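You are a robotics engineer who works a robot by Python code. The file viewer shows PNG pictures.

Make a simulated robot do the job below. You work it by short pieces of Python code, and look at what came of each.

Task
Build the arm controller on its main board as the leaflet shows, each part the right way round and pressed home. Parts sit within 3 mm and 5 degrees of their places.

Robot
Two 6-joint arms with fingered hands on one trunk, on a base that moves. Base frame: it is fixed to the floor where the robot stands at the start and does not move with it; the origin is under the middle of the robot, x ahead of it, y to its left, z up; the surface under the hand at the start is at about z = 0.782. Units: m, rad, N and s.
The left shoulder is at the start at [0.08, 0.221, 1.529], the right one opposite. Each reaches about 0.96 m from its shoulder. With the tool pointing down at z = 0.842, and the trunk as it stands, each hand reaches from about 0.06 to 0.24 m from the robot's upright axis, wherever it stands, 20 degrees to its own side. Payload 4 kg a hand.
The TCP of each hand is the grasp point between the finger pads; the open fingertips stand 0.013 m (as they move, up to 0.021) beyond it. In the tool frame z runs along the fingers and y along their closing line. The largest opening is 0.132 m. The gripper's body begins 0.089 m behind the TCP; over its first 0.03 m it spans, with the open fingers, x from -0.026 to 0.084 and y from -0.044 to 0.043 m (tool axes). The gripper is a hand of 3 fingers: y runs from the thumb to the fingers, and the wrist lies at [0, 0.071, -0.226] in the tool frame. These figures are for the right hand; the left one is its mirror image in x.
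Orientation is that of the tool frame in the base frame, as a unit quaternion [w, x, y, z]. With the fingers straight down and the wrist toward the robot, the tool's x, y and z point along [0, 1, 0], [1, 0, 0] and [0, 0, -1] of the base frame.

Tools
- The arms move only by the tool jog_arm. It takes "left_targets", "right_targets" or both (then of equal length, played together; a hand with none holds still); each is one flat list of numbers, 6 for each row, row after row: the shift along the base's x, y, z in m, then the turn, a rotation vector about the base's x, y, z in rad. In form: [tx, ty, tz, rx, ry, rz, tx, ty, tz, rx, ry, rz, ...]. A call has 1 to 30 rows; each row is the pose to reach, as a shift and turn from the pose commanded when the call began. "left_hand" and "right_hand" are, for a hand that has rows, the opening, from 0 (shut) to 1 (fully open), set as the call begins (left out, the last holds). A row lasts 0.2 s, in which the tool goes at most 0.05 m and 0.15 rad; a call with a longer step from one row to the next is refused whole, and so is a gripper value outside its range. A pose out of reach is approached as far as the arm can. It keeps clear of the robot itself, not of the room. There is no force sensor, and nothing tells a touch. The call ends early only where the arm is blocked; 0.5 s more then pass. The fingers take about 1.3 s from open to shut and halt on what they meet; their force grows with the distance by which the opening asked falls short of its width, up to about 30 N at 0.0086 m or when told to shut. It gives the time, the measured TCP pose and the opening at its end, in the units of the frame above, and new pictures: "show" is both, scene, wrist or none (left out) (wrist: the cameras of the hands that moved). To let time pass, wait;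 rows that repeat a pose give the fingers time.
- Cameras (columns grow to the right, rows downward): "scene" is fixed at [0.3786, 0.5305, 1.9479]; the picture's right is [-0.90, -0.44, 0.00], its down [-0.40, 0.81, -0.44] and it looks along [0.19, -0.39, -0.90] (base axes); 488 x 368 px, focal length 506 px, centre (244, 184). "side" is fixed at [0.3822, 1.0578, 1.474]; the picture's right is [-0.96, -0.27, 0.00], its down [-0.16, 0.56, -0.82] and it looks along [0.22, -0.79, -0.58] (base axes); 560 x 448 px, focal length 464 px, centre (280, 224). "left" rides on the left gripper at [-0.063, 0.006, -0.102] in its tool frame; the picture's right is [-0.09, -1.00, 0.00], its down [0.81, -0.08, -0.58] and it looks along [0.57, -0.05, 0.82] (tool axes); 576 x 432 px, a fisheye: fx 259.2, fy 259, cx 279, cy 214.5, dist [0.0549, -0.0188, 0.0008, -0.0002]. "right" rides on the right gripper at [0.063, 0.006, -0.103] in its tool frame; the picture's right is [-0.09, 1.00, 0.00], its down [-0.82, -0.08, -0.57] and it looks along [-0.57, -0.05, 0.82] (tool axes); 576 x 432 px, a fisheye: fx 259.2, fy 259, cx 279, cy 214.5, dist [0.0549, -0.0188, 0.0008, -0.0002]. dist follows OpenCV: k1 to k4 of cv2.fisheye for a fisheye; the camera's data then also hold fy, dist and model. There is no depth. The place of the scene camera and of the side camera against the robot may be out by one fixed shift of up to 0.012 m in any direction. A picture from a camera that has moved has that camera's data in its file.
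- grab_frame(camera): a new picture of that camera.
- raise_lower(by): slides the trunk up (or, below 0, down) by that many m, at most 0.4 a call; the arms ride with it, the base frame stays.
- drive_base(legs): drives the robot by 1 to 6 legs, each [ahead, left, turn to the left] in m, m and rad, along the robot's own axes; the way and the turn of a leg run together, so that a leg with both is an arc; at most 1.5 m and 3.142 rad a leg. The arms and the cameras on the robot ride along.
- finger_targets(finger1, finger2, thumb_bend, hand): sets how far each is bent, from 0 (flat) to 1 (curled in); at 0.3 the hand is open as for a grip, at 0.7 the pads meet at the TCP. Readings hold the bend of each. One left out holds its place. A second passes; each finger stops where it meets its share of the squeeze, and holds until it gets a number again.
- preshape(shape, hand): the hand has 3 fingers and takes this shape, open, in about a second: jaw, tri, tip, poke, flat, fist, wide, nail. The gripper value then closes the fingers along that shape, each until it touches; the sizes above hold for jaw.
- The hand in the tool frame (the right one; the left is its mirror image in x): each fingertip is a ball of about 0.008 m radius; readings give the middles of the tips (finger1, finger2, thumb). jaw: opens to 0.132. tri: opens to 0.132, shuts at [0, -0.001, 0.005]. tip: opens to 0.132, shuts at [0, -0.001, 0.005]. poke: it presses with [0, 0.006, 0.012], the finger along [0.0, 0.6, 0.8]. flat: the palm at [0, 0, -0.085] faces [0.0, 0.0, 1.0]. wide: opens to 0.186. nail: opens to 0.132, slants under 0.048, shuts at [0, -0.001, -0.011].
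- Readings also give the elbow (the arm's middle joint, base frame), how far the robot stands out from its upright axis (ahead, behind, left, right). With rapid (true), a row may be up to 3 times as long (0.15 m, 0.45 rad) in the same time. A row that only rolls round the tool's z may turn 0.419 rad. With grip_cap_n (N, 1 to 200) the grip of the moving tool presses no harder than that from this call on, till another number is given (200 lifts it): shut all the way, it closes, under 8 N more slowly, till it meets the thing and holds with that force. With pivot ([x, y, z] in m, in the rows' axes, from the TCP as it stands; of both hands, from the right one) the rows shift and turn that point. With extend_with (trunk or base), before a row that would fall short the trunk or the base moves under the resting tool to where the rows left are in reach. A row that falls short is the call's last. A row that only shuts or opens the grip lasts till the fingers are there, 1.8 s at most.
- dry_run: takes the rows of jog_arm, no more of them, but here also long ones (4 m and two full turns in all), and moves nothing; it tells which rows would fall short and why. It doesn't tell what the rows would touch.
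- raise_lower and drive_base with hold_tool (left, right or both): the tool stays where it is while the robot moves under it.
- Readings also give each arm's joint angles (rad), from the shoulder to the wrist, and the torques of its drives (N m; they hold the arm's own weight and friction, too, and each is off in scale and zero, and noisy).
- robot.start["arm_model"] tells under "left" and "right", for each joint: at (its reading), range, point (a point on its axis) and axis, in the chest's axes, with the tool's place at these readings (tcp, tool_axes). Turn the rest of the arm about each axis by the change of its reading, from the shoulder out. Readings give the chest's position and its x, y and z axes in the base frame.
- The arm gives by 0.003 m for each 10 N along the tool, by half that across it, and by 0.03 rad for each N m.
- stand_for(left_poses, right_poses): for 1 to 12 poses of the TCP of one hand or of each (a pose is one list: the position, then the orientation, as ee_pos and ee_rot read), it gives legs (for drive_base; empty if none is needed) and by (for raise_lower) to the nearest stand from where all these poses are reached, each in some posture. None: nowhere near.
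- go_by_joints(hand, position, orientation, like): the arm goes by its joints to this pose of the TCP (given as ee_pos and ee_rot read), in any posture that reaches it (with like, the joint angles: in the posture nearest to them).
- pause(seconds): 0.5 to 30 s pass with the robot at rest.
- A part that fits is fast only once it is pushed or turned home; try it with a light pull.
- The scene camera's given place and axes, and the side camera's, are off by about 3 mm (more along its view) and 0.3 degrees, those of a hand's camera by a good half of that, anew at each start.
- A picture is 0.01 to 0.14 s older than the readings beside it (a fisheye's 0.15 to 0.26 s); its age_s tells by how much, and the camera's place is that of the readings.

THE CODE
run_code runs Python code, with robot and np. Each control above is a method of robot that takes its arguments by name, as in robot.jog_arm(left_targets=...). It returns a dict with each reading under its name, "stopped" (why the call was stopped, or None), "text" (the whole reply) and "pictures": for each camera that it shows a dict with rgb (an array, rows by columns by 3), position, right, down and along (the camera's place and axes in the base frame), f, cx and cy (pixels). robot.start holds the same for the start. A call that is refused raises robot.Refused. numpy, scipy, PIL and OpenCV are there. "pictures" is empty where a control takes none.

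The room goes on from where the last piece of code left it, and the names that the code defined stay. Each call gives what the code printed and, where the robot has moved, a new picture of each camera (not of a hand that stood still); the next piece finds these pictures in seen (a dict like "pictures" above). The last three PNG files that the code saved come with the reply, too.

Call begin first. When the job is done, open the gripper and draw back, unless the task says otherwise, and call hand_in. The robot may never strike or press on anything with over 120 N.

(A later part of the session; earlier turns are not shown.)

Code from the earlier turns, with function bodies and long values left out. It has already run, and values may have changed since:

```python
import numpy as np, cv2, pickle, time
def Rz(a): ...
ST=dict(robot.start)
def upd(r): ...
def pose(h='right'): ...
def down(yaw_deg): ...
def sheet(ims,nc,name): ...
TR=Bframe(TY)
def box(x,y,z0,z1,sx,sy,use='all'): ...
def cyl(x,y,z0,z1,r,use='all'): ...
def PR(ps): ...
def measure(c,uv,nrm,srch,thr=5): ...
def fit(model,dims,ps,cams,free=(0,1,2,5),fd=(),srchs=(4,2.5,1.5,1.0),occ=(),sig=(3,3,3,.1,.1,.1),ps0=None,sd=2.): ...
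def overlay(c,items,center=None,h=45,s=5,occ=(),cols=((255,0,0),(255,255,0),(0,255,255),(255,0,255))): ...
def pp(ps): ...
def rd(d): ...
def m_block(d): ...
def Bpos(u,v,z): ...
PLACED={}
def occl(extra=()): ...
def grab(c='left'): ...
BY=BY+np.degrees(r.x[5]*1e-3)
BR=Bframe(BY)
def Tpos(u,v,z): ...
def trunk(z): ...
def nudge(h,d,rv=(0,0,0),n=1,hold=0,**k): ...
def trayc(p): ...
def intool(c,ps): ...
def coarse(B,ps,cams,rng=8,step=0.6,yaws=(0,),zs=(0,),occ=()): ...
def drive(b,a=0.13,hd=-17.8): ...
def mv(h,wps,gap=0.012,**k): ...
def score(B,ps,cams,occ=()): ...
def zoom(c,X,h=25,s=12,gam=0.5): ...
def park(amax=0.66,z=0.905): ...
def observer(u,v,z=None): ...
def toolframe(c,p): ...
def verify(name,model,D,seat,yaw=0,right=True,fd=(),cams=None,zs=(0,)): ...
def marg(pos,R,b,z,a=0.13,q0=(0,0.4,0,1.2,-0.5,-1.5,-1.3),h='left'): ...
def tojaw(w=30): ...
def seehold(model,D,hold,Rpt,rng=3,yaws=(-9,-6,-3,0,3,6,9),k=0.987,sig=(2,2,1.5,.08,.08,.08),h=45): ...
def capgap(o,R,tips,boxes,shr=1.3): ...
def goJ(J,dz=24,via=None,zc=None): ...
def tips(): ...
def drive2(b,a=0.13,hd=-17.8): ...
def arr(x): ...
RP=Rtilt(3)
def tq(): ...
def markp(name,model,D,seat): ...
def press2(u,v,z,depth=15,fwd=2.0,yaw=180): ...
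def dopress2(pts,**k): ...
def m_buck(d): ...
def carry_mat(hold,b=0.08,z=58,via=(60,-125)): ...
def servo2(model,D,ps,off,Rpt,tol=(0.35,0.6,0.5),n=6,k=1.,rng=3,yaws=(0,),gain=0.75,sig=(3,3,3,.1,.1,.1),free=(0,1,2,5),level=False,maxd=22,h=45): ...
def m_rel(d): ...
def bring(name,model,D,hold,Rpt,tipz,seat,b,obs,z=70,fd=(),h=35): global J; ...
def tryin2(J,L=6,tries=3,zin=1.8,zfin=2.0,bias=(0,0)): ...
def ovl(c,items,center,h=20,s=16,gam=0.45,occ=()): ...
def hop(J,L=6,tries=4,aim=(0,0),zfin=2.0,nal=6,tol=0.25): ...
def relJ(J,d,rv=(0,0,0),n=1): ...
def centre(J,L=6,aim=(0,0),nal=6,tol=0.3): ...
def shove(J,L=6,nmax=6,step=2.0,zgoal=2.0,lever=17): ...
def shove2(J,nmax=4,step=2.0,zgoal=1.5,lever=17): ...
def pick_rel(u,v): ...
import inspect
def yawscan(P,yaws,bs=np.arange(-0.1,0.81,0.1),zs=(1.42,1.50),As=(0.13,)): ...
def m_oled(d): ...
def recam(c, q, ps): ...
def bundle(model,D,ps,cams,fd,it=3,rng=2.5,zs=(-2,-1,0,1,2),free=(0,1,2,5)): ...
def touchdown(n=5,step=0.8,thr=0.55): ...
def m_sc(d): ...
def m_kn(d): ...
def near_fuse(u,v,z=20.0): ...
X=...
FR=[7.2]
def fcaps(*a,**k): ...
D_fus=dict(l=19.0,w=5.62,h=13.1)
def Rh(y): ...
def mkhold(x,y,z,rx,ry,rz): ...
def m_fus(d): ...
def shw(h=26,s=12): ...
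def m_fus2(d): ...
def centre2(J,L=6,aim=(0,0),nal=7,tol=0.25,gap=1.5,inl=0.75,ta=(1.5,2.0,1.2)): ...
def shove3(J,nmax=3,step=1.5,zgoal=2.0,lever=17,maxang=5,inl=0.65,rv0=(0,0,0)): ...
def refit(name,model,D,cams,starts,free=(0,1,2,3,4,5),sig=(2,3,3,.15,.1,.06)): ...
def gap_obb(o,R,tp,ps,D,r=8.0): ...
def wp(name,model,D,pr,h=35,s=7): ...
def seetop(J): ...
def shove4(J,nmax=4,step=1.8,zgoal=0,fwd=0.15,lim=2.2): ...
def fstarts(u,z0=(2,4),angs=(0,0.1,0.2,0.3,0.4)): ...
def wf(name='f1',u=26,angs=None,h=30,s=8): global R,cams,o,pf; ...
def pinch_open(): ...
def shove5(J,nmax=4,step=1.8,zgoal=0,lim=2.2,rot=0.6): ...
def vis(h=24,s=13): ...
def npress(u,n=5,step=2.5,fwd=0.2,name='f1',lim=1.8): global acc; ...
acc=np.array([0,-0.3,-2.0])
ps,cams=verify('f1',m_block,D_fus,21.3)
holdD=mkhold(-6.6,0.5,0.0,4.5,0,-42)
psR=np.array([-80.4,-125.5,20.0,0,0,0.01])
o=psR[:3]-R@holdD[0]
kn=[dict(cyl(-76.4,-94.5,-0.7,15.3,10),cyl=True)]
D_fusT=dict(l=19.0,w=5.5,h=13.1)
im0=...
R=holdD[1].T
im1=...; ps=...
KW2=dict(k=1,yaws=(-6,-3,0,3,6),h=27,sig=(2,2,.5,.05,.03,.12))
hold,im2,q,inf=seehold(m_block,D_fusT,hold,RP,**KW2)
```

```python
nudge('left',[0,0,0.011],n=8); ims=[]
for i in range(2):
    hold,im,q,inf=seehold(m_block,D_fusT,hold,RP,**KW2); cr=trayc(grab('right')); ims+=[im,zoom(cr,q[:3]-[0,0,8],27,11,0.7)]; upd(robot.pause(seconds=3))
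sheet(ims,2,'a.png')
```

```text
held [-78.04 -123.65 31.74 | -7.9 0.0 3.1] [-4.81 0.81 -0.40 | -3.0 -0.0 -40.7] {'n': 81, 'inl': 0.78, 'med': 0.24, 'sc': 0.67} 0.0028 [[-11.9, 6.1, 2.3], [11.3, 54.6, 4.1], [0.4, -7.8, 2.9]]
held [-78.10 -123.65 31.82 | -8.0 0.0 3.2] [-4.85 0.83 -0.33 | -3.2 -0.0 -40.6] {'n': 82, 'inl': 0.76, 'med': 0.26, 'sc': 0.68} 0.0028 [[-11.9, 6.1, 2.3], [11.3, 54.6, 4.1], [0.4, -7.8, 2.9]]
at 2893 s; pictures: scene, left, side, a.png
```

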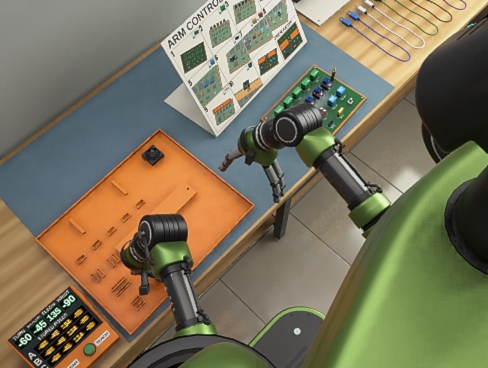

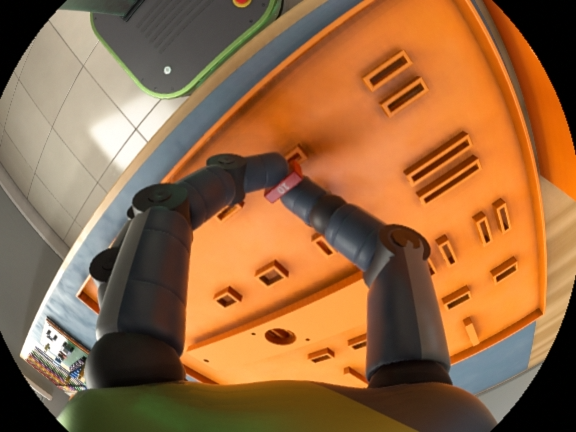

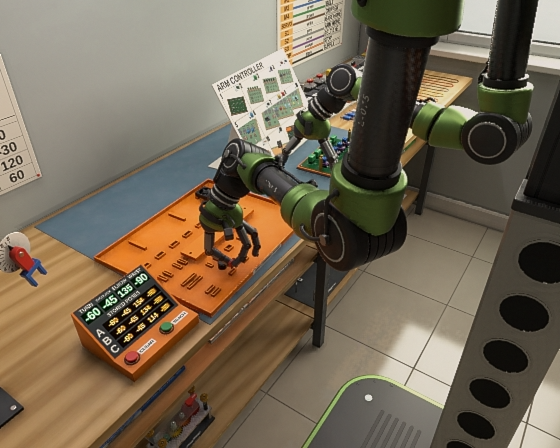

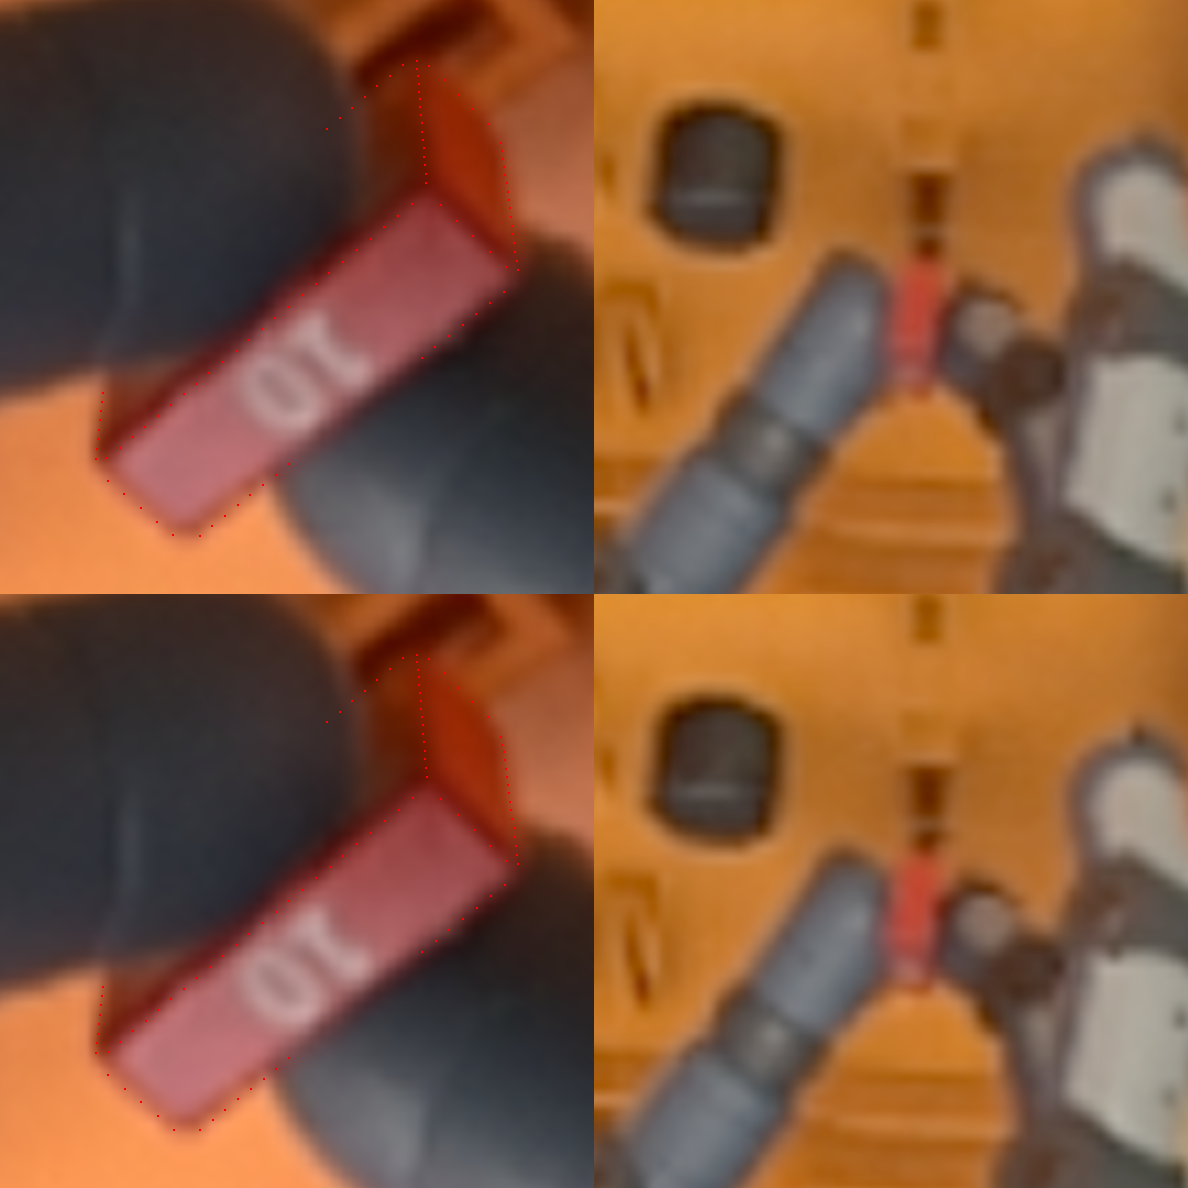

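```python
def Rh(y): return TR@Rz(np.radians(y))@hold[1].T
p,R=pose('left'); mv('left',[(p*[1,1,0]+[0,0,Tpos(0,0,50)[2]],R),(Tpos(-20,-125,50),Rh(0))],step=0.015,astep=0.06)
drive2(0.24); mv('left',[(Tpos(140,-120,48),Rh(0))],step=0.025); drive2(0.01); trunk(1.47)
mv('left',[(Tpos(310,-100,45),Rh(0))],step=0.025)
hold,im,q,inf=seehold(m_block,D_fusT,hold,RP,**KW2); assert inf['sc']>0.5
observer(-16,-62)
J=Job('f0',m_block,D_fusT,hold,RP,20.0,21.4); J.kw=dict(sig=(2,2,2,.08,.05,.08))
goJ(J,19,zc=Bpos(0,0,66)[2]); print(tips())
q,d,inf=fit(m_block,D_fusT,J.ps,[J.cl,J.cr],free=(0,1,2,3,4,5),fd=('l','w','h'),occ=occl(),srchs=(1.5,1.2,1,1)); print(pp(q),rd(d),inf)
shw(30,10)
```

```text
base [  0.128   0.236 -17.647] None tool moved [-1.1 -1.1  0.8]
base [  0.135   0.007 -17.876] None tool moved [-0.5 -4.6  0.2]
held [306.54 -101.40 43.82 | -1.0 -0.3 -1.1] [-4.91 0.94 -0.32 | -4.2 -0.4 -41.6] {'n': 81, 'inl': 0.76, 'med': 0.31, 'sc': 0.7} 0.0025 [[-11.5, 6.1, 2.7], [11.3, 54.6, 4.1], [-0.2, -7.5, 3.1]]
  f0 tip err [ 1.57 -2.48] dz 19.91 ang [-1.1  0.3 -0. ] | cmd err [ 1.57 -2.48] dz 19.9| inl 0.69 hold [-6.25 0.67 2.05 | -5.6 -0.3 -41.6]
[[6.1, 2.7], [54.6, 4.1], [-7.5, 3.1]]
[-14.36 -68.14 41.30 | -2.4 0.8 0.0] {'l': 18.91, 'w': 5.37, 'h': 12.59} {'n': 167, 'inl': 0.74, 'med': 0.22}
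at 2915 s; pictures: scene, right, left, side, a.png
```

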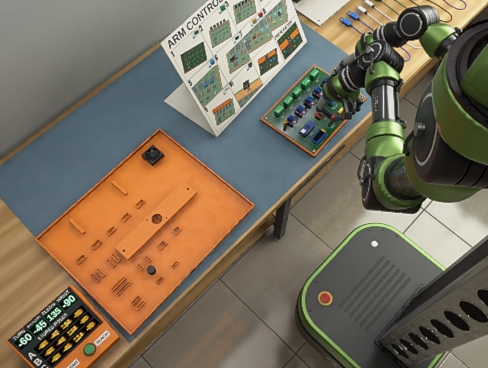

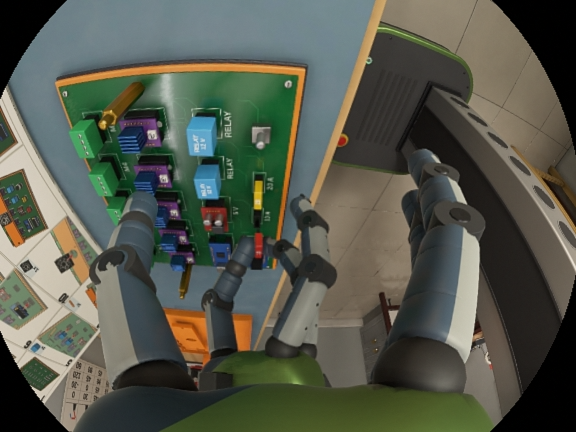

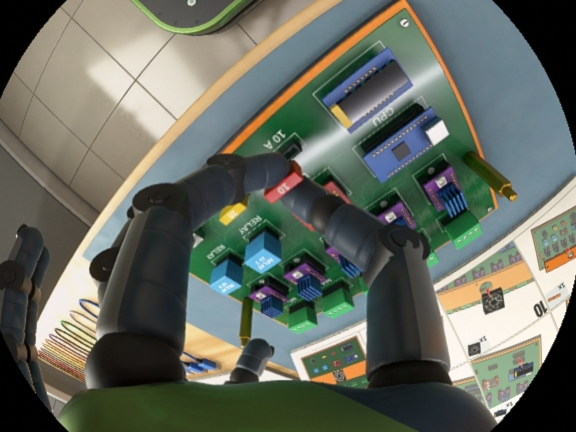

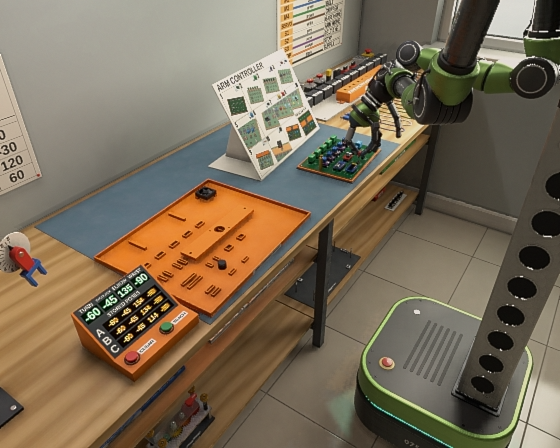

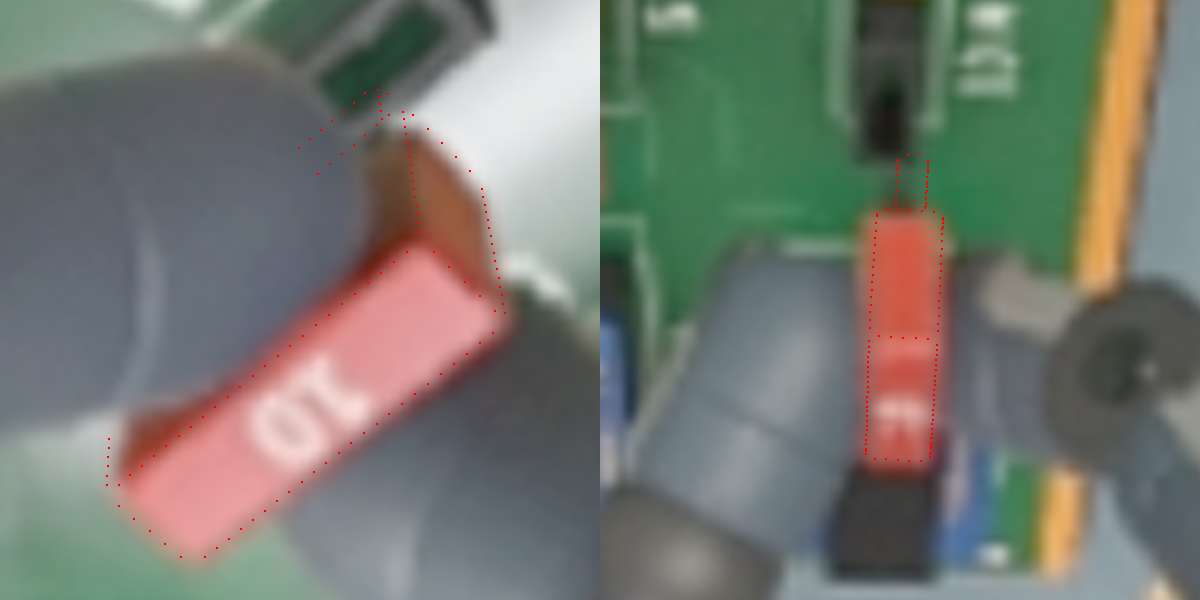

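```python
print([k for k in J.cr.keys()], J.cr['gx'].shape, J.cr['fi'].shape, J.cr['fi'].dtype, J.cr['fi'].max())
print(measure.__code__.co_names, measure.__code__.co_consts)
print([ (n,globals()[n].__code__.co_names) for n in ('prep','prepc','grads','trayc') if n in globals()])
def redimg(rgb):
    f=rgb.astype(float); x=np.clip(100+1.3*(f[...,0]-0.5*(f[...,1]+f[...,2])),0,255); return np.dstack([x]*3).astype(np.uint8)
def lum(rgb): return np.dstack([np.clip(2*(rgb.astype(float)@[.299,.587,.114]),0,255)]*3).astype(np.uint8)
X=J.ps[:3]-[0,0,11]
sheet([ovl(dict(J.cr,rgb=f(J.cr['rgb'])),[(m_fus(D_fusT),J.ps)],X,h=20,s=15,gam=1) for f in(lambda x:x,lum,redimg)],3,'a.png')
```

```text
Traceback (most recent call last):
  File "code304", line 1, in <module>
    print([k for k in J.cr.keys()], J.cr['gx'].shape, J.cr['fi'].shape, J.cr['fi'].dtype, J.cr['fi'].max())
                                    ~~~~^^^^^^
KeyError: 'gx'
at 2915 s; pictures: none, as the robot has not moved
```

```python
print([k for k in J.cr.keys()], J.cr['fi'].shape, J.cr['fi'].dtype, J.cr['fi'].max())
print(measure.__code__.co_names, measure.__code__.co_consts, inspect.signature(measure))
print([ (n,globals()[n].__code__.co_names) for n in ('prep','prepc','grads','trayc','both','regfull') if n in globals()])
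def redimg(rgb):
    f=rgb.astype(float); x=np.clip(100+1.3*(f[...,0]-0.5*(f[...,1]+f[...,2])),0,255); return np.dstack([x]*3).astype(np.uint8)
def lum(rgb): return np.dstack([np.clip(2*(rgb.astype(float)@[.299,.587,.114]),0,255)]*3).astype(np.uint8)
X=J.ps[:3]-[0,0,11]
sheet([ovl(dict(J.cr,rgb=f(J.cr['rgb'])),[(m_fus(D_fusT),J.ps)],X,h=20,s=15,gam=1) for f in(lambda x:x,lum,redimg)],3,'a.png')
```

```text
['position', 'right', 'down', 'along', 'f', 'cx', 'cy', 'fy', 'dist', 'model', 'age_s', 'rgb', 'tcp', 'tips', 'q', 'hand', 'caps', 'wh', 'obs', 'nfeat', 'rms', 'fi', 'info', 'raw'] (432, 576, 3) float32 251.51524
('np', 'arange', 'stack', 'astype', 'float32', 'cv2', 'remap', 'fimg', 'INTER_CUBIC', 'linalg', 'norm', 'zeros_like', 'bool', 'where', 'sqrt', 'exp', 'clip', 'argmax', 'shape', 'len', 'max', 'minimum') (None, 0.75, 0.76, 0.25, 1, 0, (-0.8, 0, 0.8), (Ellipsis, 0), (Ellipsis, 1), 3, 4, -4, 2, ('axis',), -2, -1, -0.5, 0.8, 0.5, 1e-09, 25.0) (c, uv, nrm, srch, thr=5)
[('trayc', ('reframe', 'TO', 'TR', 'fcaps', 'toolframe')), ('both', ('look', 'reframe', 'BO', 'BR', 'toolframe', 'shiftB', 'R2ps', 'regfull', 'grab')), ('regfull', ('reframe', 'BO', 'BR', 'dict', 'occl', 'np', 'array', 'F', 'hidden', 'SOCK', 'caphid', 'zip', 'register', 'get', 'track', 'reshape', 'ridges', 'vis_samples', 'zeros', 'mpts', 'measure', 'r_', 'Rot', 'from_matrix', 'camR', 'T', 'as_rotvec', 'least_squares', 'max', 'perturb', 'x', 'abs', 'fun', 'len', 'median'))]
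at 2915 s; pictures: a.png
```

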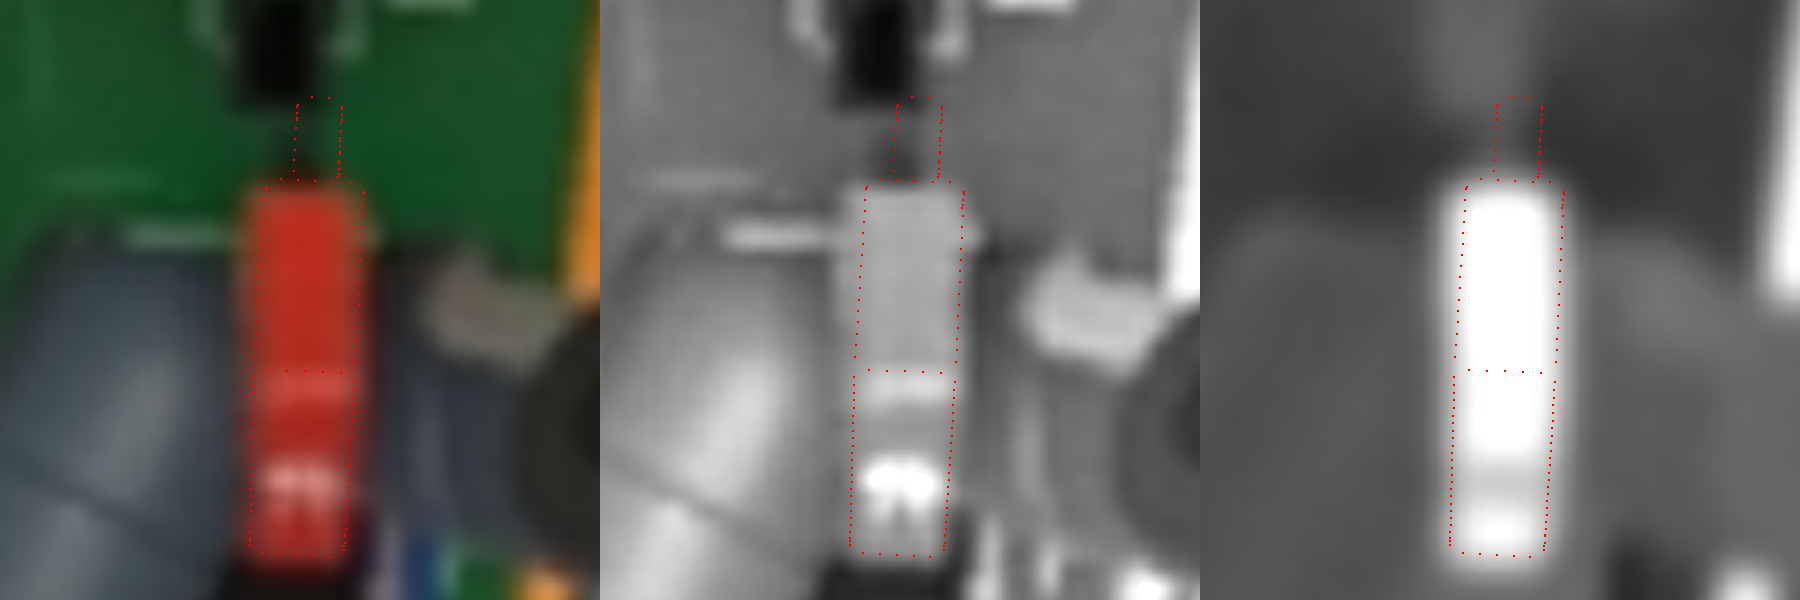

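```python
def withimg(c,rgb):
    c2={k:v for k,v in c.items() if k not in('fi','gx','gy')}; c2['rgb']=rgb; return c2
def mix(rgb):
    f=rgb.astype(float); L=f@[.299,.587,.114]; r=f[...,0]-0.5*(f[...,1]+f[...,2])
    return np.clip(np.dstack([L*1.2,60+0.9*r,60+0.9*r]),0,255).astype(np.uint8)
def m_fus(d): return [box(0,0,-d['h'],0,d['l'],d['w']),box(0,0,-19.6,-d['h'],14.3,2.4,'notop')]
for nm,cs in(('raw',[J.cl,J.cr]),('mix',[withimg(c,mix(c['rgb'])) for c in(J.cl,J.cr)])):
    for da in(0,0.03,0.06,0.09):
        p=J.ps+[0,0,0,da,0,0]; q,d,inf=fit(m_fus,D_fusT,p,cs,free=(0,1,2,3,4,5),fd=('w',),occ=occl(),srchs=(1.5,1.2,1,1),sig=(2,2,2,.1,.03,.1)); print(nm,da,pp(q),round(d['w'],2),inf,'%.2f'%score(m_fus(d),q,cs,occl()),(q[:3]+PR(q)@[0,0,-20.]).round(2))
sheet([ovl(c,[(m_fus(d),q)],X,h=24,s=13,gam=0.7) for c in (J.cl,J.cr)],2,'a.png')
```

```text
raw 0 [-14.33 -68.16 41.33 | -0.9 0.6 0.1] 5.37 {'n': 183, 'inl': 0.64, 'med': 0.26} 0.59 [-14.53 -68.46  21.34]
raw 0.03 [-14.13 -68.09 41.23 | 3.0 0.2 0.9] 5.21 {'n': 208, 'inl': 0.62, 'med': 0.27} 0.60 [-14.23 -67.05  21.25]
raw 0.06 [-14.11 -68.09 41.24 | 3.0 0.1 0.9] 5.21 {'n': 205, 'inl': 0.61, 'med': 0.27} 0.60 [-14.17 -67.03  21.27]
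raw 0.09 [-14.13 -68.10 41.23 | 3.1 0.1 0.9] 5.21 {'n': 205, 'inl': 0.63, 'med': 0.26} 0.60 [-14.2  -67.02  21.26]
mix 0 [-14.29 -68.15 41.34 | 2.6 -1.0 0.4] 5.55 {'n': 213, 'inl': 0.73, 'med': 0.21} 0.69 [-13.96 -67.26  21.36]
mix 0.03 [-14.27 -68.15 41.37 | 2.6 -0.8 0.5] 5.53 {'n': 214, 'inl': 0.75, 'med': 0.21} 0.68 [-14.01 -67.25  21.39]
mix 0.06 [-14.27 -68.15 41.38 | 2.6 -0.8 0.5] 5.54 {'n': 213, 'inl': 0.74, 'med': 0.21} 0.68 [-14.   -67.25  21.41]
mix 0.09 [-14.23 -68.14 41.36 | 2.6 -0.3 0.5] 5.51 {'n': 211, 'inl': 0.71, 'med': 0.21} 0.67 [-14.13 -67.22  21.38]
at 2915 s; pictures: a.png
```

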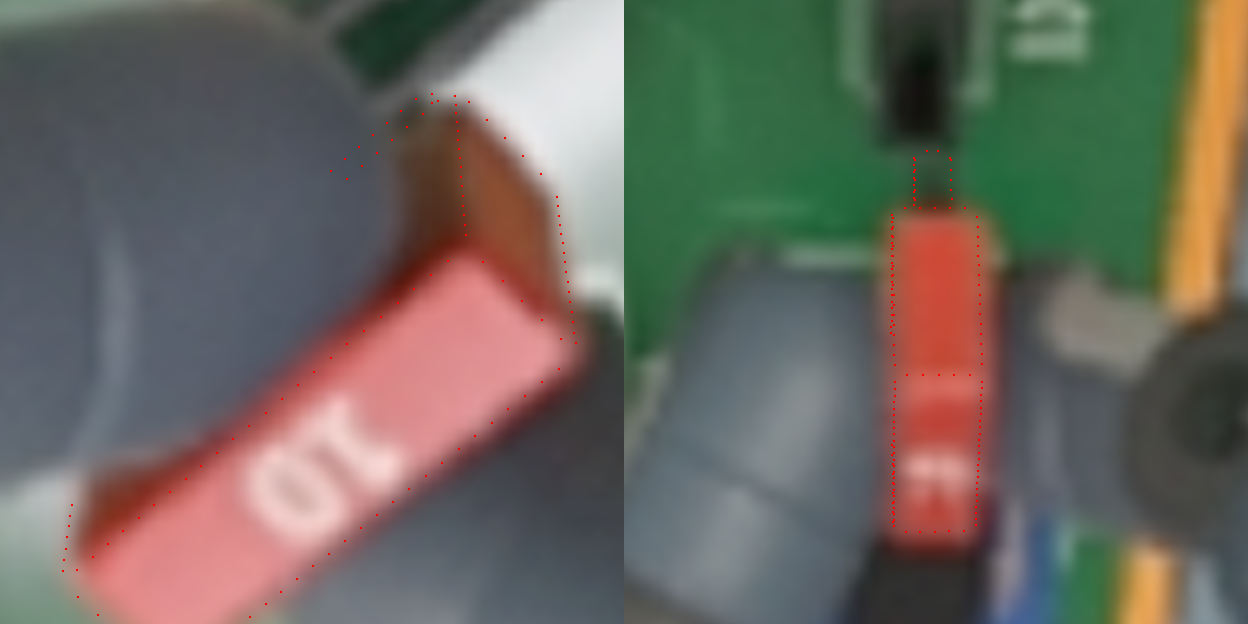

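```python
if '_fit0' not in globals(): _fit0,_coarse0,_score0=fit,coarse,score
RED=[True]
def mc(cams):
    if not RED[0]: return cams
    out=[]
    for c in cams:
        if c.get('ismix'): out.append(c); continue
        c2=withimg(c,mix(c['rgb'])); c2['ismix']=True; out.append(c2)
    return out
def fit(model,dims,ps,cams,*a,**k): return _fit0(model,dims,ps,mc(cams),*a,**k)
def coarse(B,ps,cams,*a,**k): return _coarse0(B,ps,mc(cams),*a,**k)
def score(B,ps,cams,*a,**k): return _score0(B,ps,mc(cams),*a,**k)
hold=intool(J.cl,q); J=Job('f0',m_block,D_fusT,hold,RP,20.0,21.4); J.kw=dict(sig=(2,2,2,.06,.02,.08)); J.est=None; J.n=0; J.see(rng=1.5)
print(centre2(J,L=6.8,nal=7,tol=0.3,gap=1.4,inl=0.6)); shw()
```

```text
f0 tip err [ 1.86 -1.1 ] dz 20.03 ang [ 2.8 -0.4  0.4] | cmd err [ 1.86 -1.1 ] dz 20.1| inl 0.76 hold [-6.21 0.63 2.10 | -1.7 -0.9 -41.1]
  f0 tip err [-0.55 -0.49] dz 12.08 ang [-1.6 -0.3  0.1] | cmd err [ 1.86 -1.1 ] dz 20.1| inl 0.74 hold [-6.39 0.70 2.35 | -3.8 -1.0 -41.1]
  f0 tip err [-0.85 -0.29] dz 9.93 ang [-1.8  0.2 -0. ] | cmd err [ 1.86 -1.1 ] dz 20.1| inl 0.75 hold [-6.34 0.72 2.22 | -5.1 -0.9 -41.2]
  f0 tip err [0.07 1.22] dz 8.69 ang [2.7 0.  0.4] | cmd err [ 1.86 -1.1 ] dz 20.1| inl 0.76 hold [-6.26 0.70 2.09 | -2.1 -0.9 -40.8]
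  f0 tip err [-0.16 -0.6 ] dz 7.44 ang [-1.6  0.1 -0.4] | cmd err [ 1.86 -1.1 ] dz 20.1| inl 0.84 hold [-6.21 0.73 2.20 | -4.5 -1.0 -41.6]
  f0 tip err [0.01 0.18] dz 8.35 ang [-1.3 -0.2  0.1] | cmd err [ 1.86 -1.1 ] dz 20.1| inl 0.82 hold [-6.36 0.81 2.35 | -5.2 -0.7 -41.1]
True
at 2923 s; pictures: scene, left, side, a.png
```

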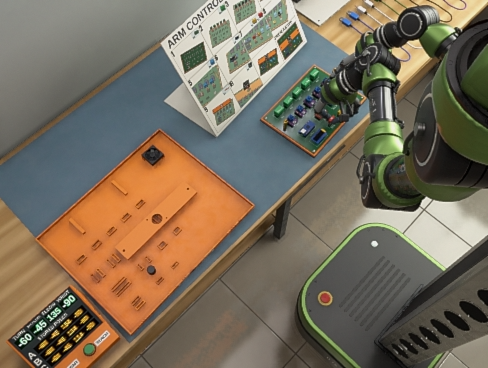

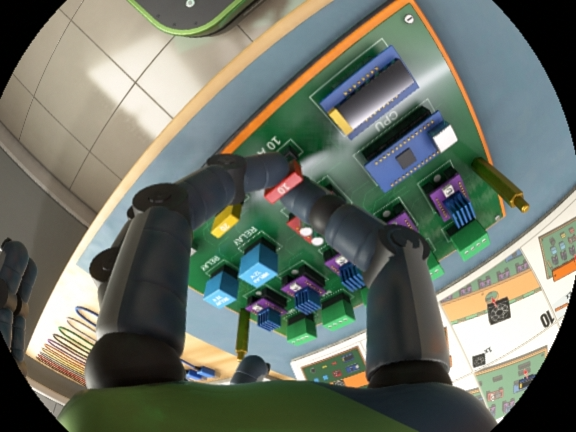

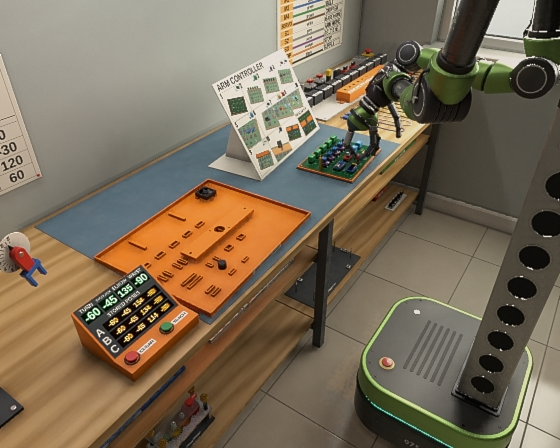

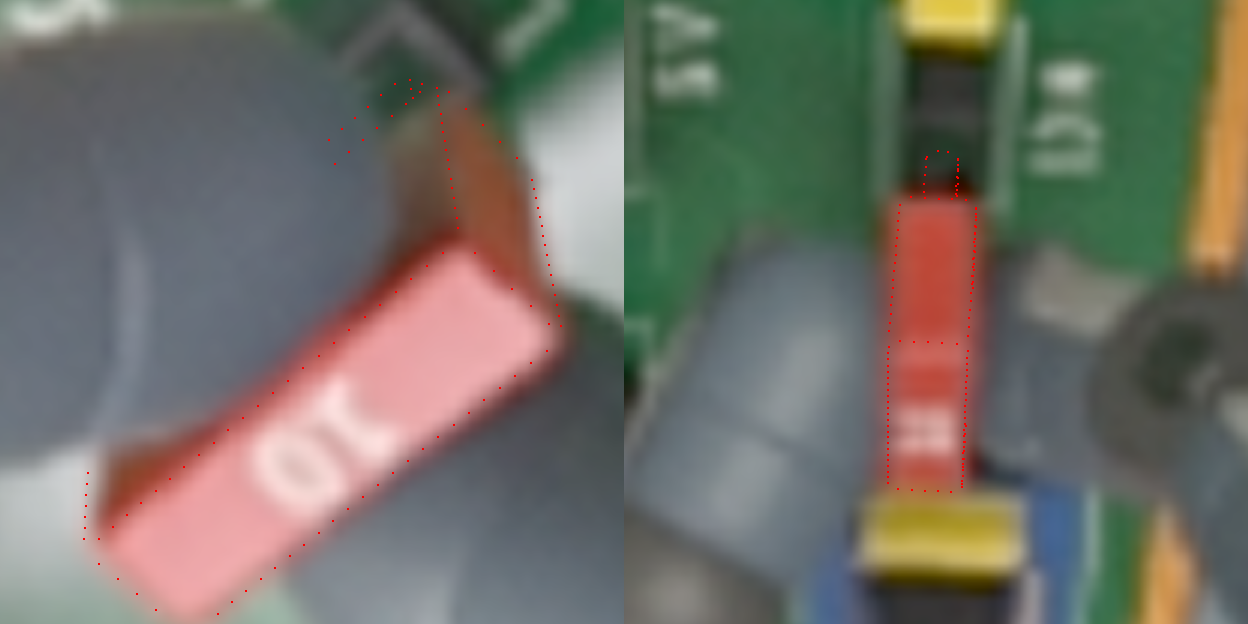

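```python
J.hold=mkhold(-6.3,0.72,2.2,-3.4,-0.9,-41.1); J.kw=dict(sig=(2,2,2,.002,.002,.02)); J.see(free=False)
print(centre2(J,L=6.8,nal=5,tol=0.28,gap=1.0,inl=0.6,ta=(2.5,2.5,1.5)))
t0=tq(); relJ(J,np.r_[-0.5*J.err,5.6-J.dz],n=4); J.see(free=False); print((tq()-t0).round(1),tips()); shw()
```

```text
f0 tip err [0.01 0.74] dz 8.26 ang [ 0.5 -0.3  0.3] | cmd err [ 1.86 -1.1 ] dz 20.1| inl 0.79 hold [-6.30 0.76 2.39 | -3.4 -0.9 -40.9]
  f0 tip err [0.03 0.74] dz 8.30 ang [ 0.5 -0.3  0.4] | cmd err [ 1.86 -1.1 ] dz 20.1| inl 0.78 hold [-6.33 0.76 2.40 | -3.4 -0.9 -40.8]
  f0 tip err [-0.05 -0.38] dz 7.29 ang [ 0.6 -0.3  0.3] | cmd err [ 1.86 -1.1 ] dz 20.1| inl 0.72 hold [-6.21 0.78 2.04 | -3.4 -0.9 -40.9]
  f0 tip err [-0.03 -0.33] dz 7.30 ang [ 0.6 -0.3  0.3] | cmd err [ 1.86 -1.1 ] dz 20.1| inl 0.73 hold [-6.20 0.76 2.05 | -3.4 -0.9 -40.8]
  f0 tip err [-0.03 -0.36] dz 7.34 ang [ 0.6 -0.3  0.3] | cmd err [ 1.86 -1.1 ] dz 20.1| inl 0.73 hold [-6.20 0.74 2.09 | -3.4 -0.9 -40.9]
  f0 tip err [-0.11 -0.29] dz 8.85 ang [ 0.5 -0.3  0.4] | cmd err [ 1.86 -1.1 ] dz 20.1| inl 0.78 hold [-6.24 0.70 2.23 | -3.4 -0.9 -40.8]
False
  f0 tip err [ 0.14 -0.3 ] dz 6.00 ang [ 0.5 -0.3  0.4] | cmd err [ 1.86 -1.1 ] dz 20.1| inl 0.82 hold [-6.35 0.73 2.63 | -3.4 -0.9 -40.7]
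[-0.9 -0.5] [[6.1, 2.7], [54.6, 4.1], [-7.5, 3.1]]
at 2930 s; pictures: scene, side, a.png
```

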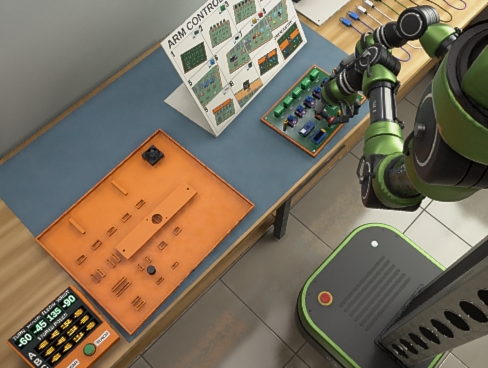

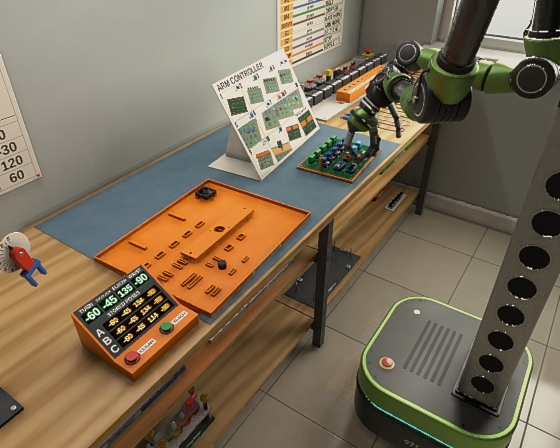

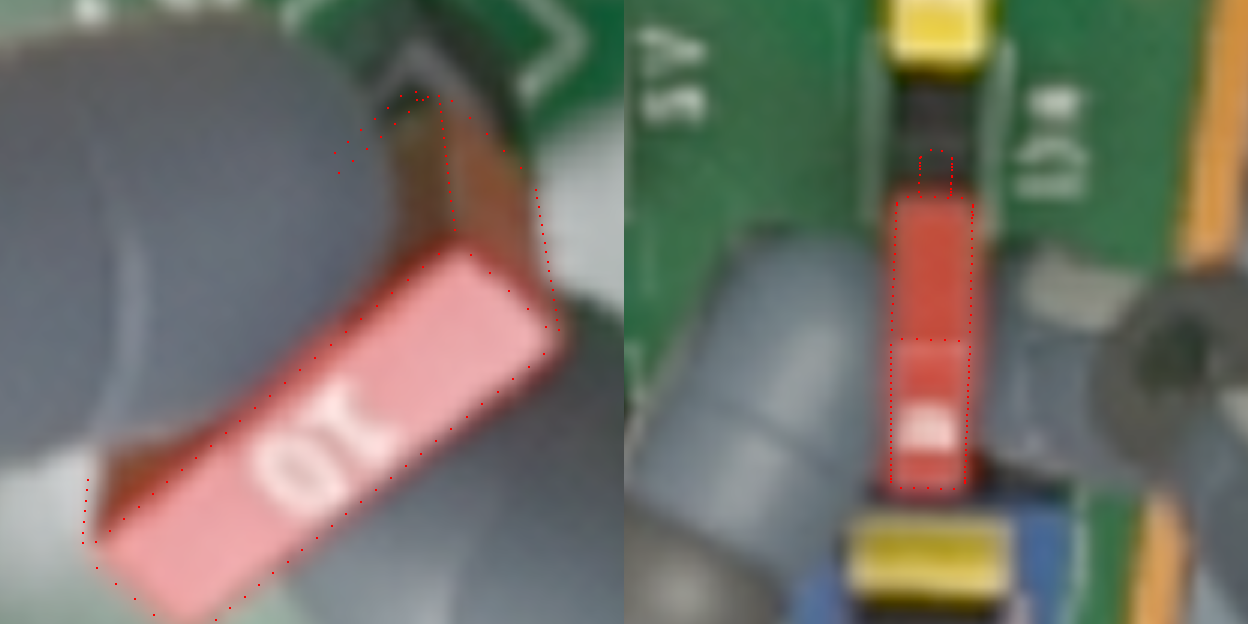

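```python
J.kw=dict(sig=(2,2,2,.03,.03,.05))
tot=shove5(J,nmax=5,step=1.6,zgoal=2.6,rot=0.3); shw()
o,R=toolframe(J.cl,J.cl['raw']); oth=[b for k in PLACED for b in PLACED[k]]; print('tool',o.round(1),capgap(o,R,ST['left_fingertips'],oth,shr=-1))
```

```text
top off [ 0.21 -0.34] dz 4.58 ang [-0.2  1.4  1.5] inl 0.85 hold [-6.58 0.78 2.13 | -4.0 0.9 -39.7]
  push 1.6 dtq [ 0.5 -0.3] [[5.7, 5.5], [54.6, 4.1], [-7.5, 3.1]]
  top off [-0.27 -0.53] dz 4.15 ang [-0.7  0.6  1. ] inl 0.8 hold [-6.67 0.74 2.25 | -4.7 -0.3 -39.7]
  push 3.2 dtq [-0.5 -0.7] [[5.7, 5.5], [54.6, 4.1], [-7.5, 3.1]]
  top off [0.99 0.68] dz 3.41 ang [-2.6  3.5  1.2] inl 0.81 hold [-5.96 0.63 3.86 | -6.8 2.6 -39.7]
  push 4.8 dtq [-0.5 -0.5] [[6.3, 3.8], [54.6, 4.1], [-8.4, 3.8]]
  top off [0.52 0.59] dz 3.49 ang [-3.   2.6  1. ] inl 0.86 hold [-6.05 1.82 2.57 | -7.0 2.9 -39.8]
  push 6.4 dtq [-4.  -3.4] [[5.7, 4.2], [54.6, 4.1], [-8.4, 3.8]]
  top off [0.43 0.43] dz 3.22 ang [-1.8  2.1  1.5] inl 0.85 hold [-5.93 0.84 3.78 | -5.9 3.1 -39.3]
  push 8.0 dtq [-5.3 -3.8] [[3.9, 4.5], [54.6, 4.1], [-9.7, 3.9]]
tool [-10.5 -62.1  21.2] [18.5 19.   7.3]
at 2939 s; pictures: scene, left, side, a.png
```

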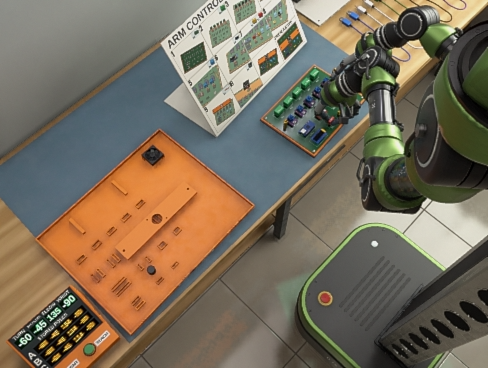

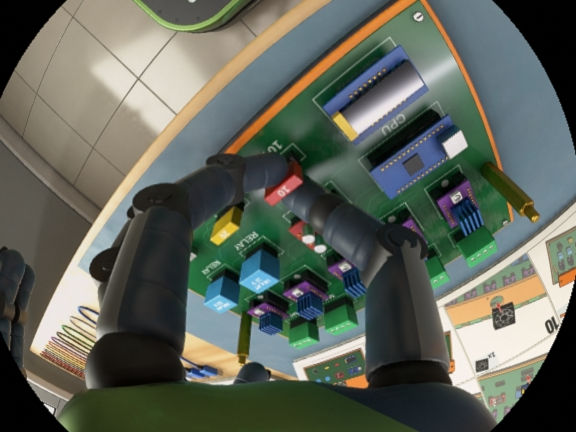

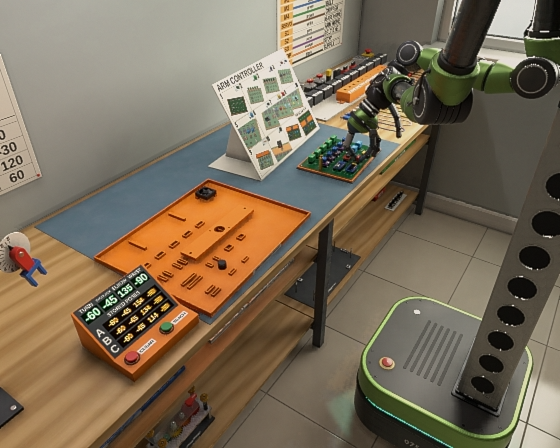

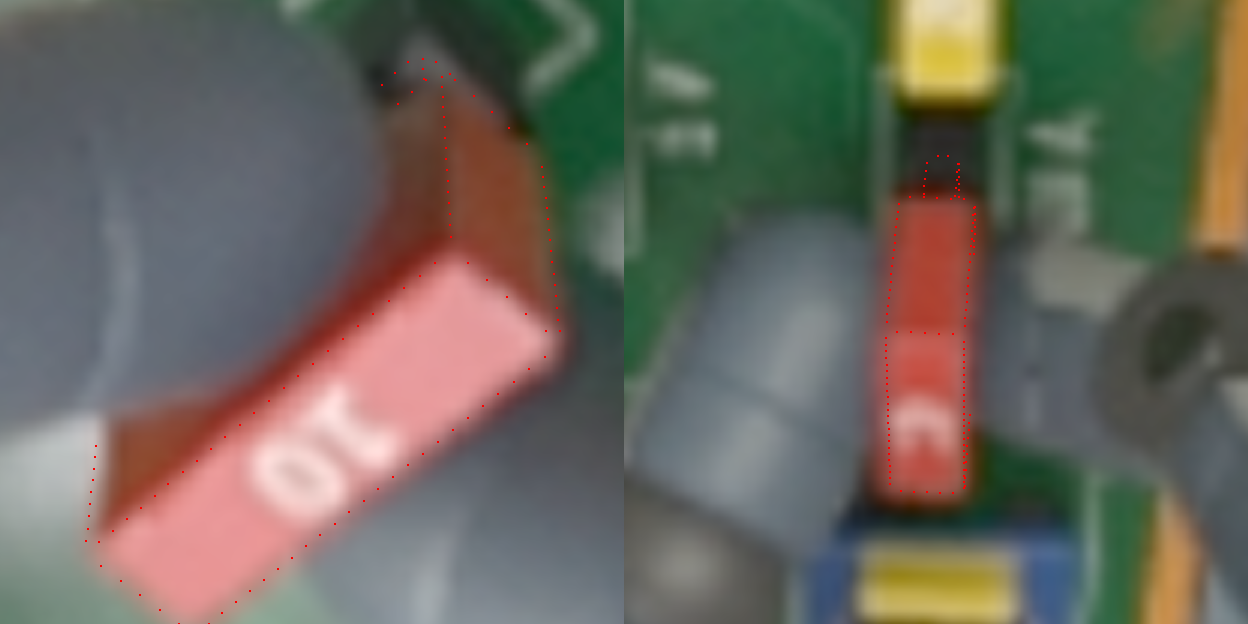

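```python
import inspect
top=seetop(J); print(top, J.ps, J.ang, tips())
J.show()
```

```text
  top off [0.38 0.48] dz 3.27 ang [-2.   2.2  1.2] inl 0.86 hold [-5.98 2.95 2.45 | -6.0 3.2 -39.6]
[0.3829 0.4827] [-15.6171 -65.5673  24.6691  -0.0345   0.0384   0.0211] [-1.9976  2.1769  1.2082] [[6.0, 2.7], [54.6, 4.1], [-6.6, 3.7]]
at 2939 s; pictures: scene, side, a.png
```

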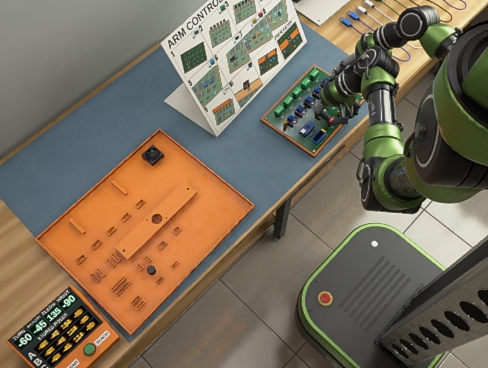

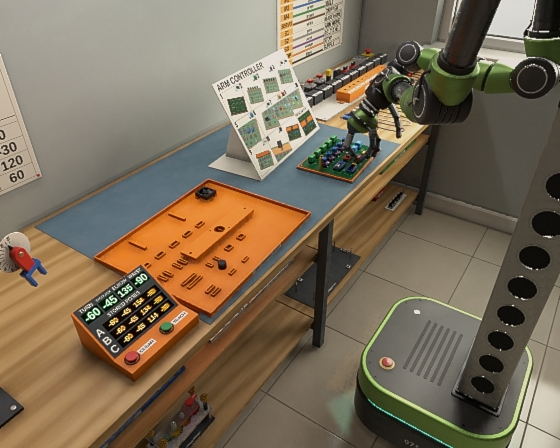

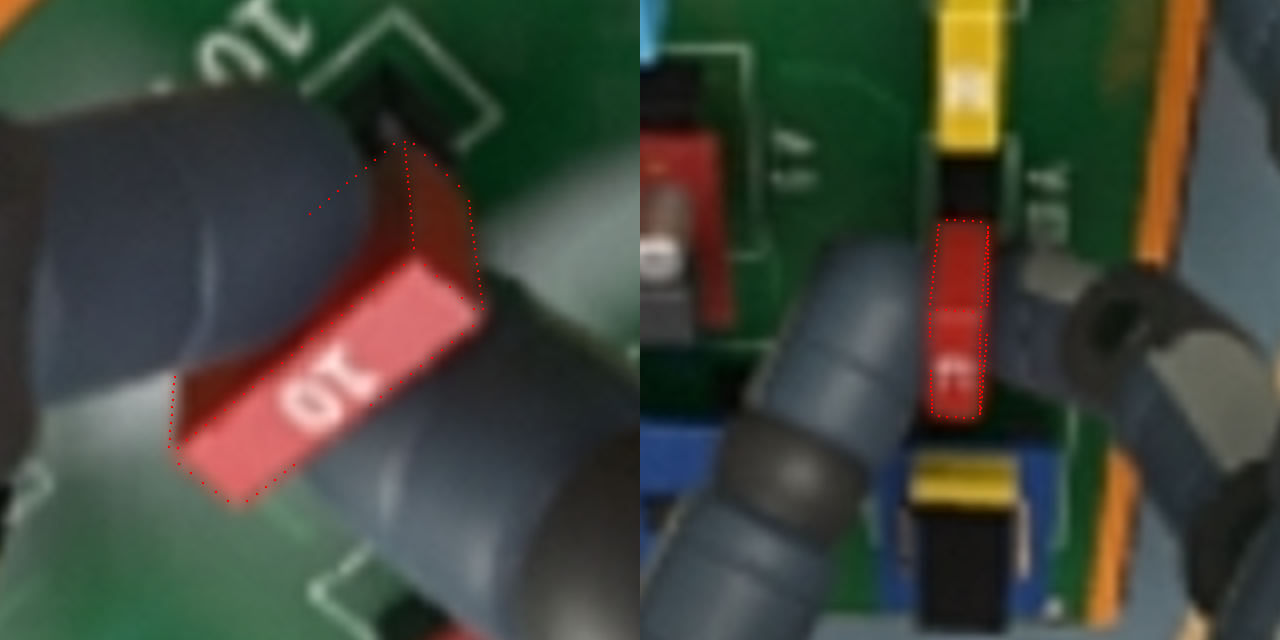

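```python
tot=shove5(J,nmax=1,step=1.8,zgoal=1.5)
o,R=toolframe(J.cl,J.cl['raw']); print(o.round(1)); shw()
```

```text
top off [-1.02  1.9 ] dz 1.38 ang [-5.8  0.8  1.1] inl 0.42 hold [-5.20 0.89 3.95 | -9.9 3.0 -39.8]
  push 1.8 dtq [0.5 0.8] [[10.1, 6.5], [54.6, 4.1], [-3.2, 2.2]]
[-12.4 -61.1  19.2]
at 2941 s; pictures: scene, side, a.png
```

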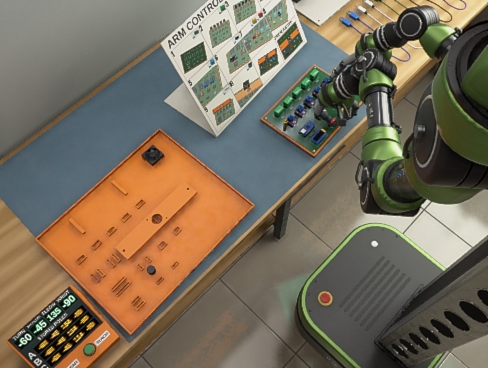

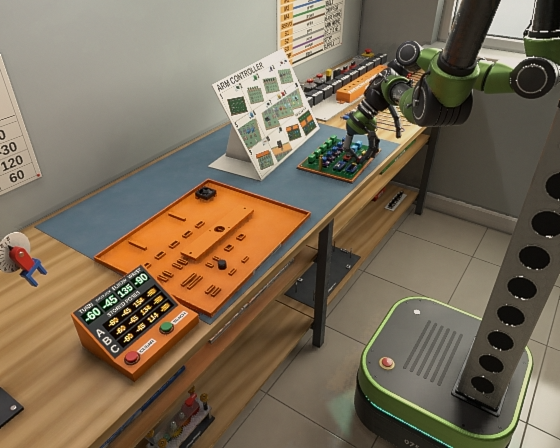

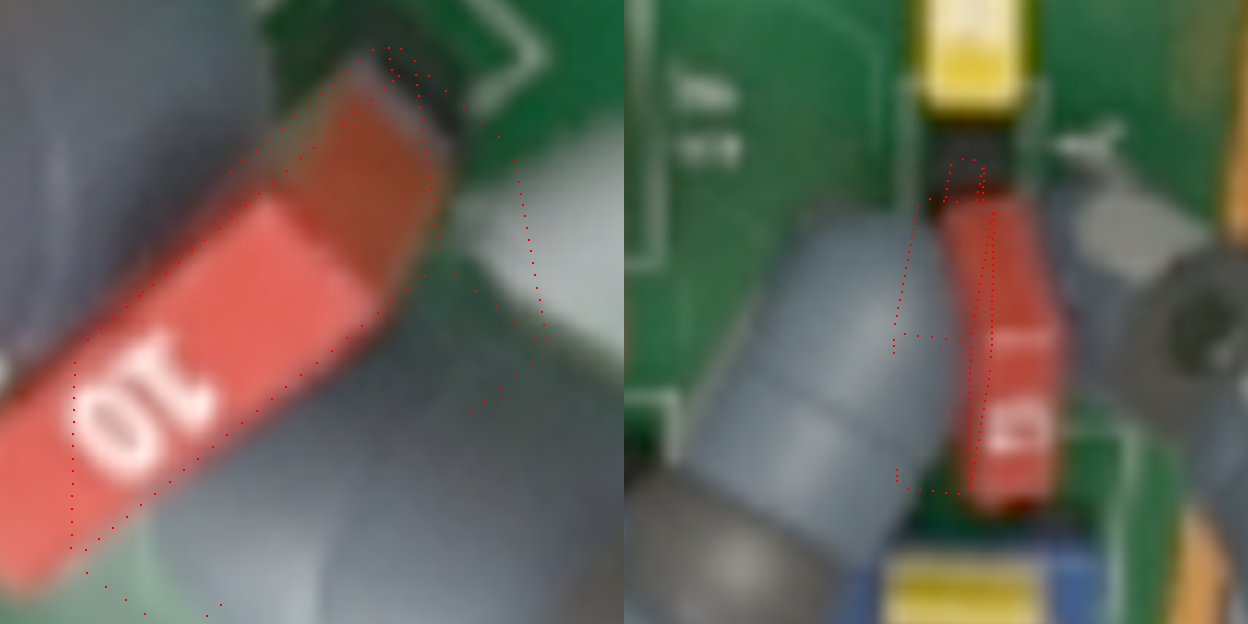

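```python
pf=np.array([-16,-69.5,24,0.2,0,0.])
ims=wf('f0',-16,angs=(0.0,0.1,0.2,0.3,0.4),h=30,s=10); sheet(ims,2,'a.png'); print(pp(pf))
```

```text
f0 [-14.85 -70.42 23.99 | 14.0 3.4 1.0] sc 0.72 {'n': 210, 'inl': 0.77, 'med': 0.23}
   tool [-12.5 -61.1  19.1] tip [-16.1 -65.6   4.6] [[-12.5, 10.1, 6.5], [11.3, 54.6, 4.1], [-0.4, -3.2, 2.2]] [8.9 3.8]
[-14.85 -70.42 23.99 | 14.0 3.4 1.0]
at 2942 s; pictures: scene, side, a.png
```

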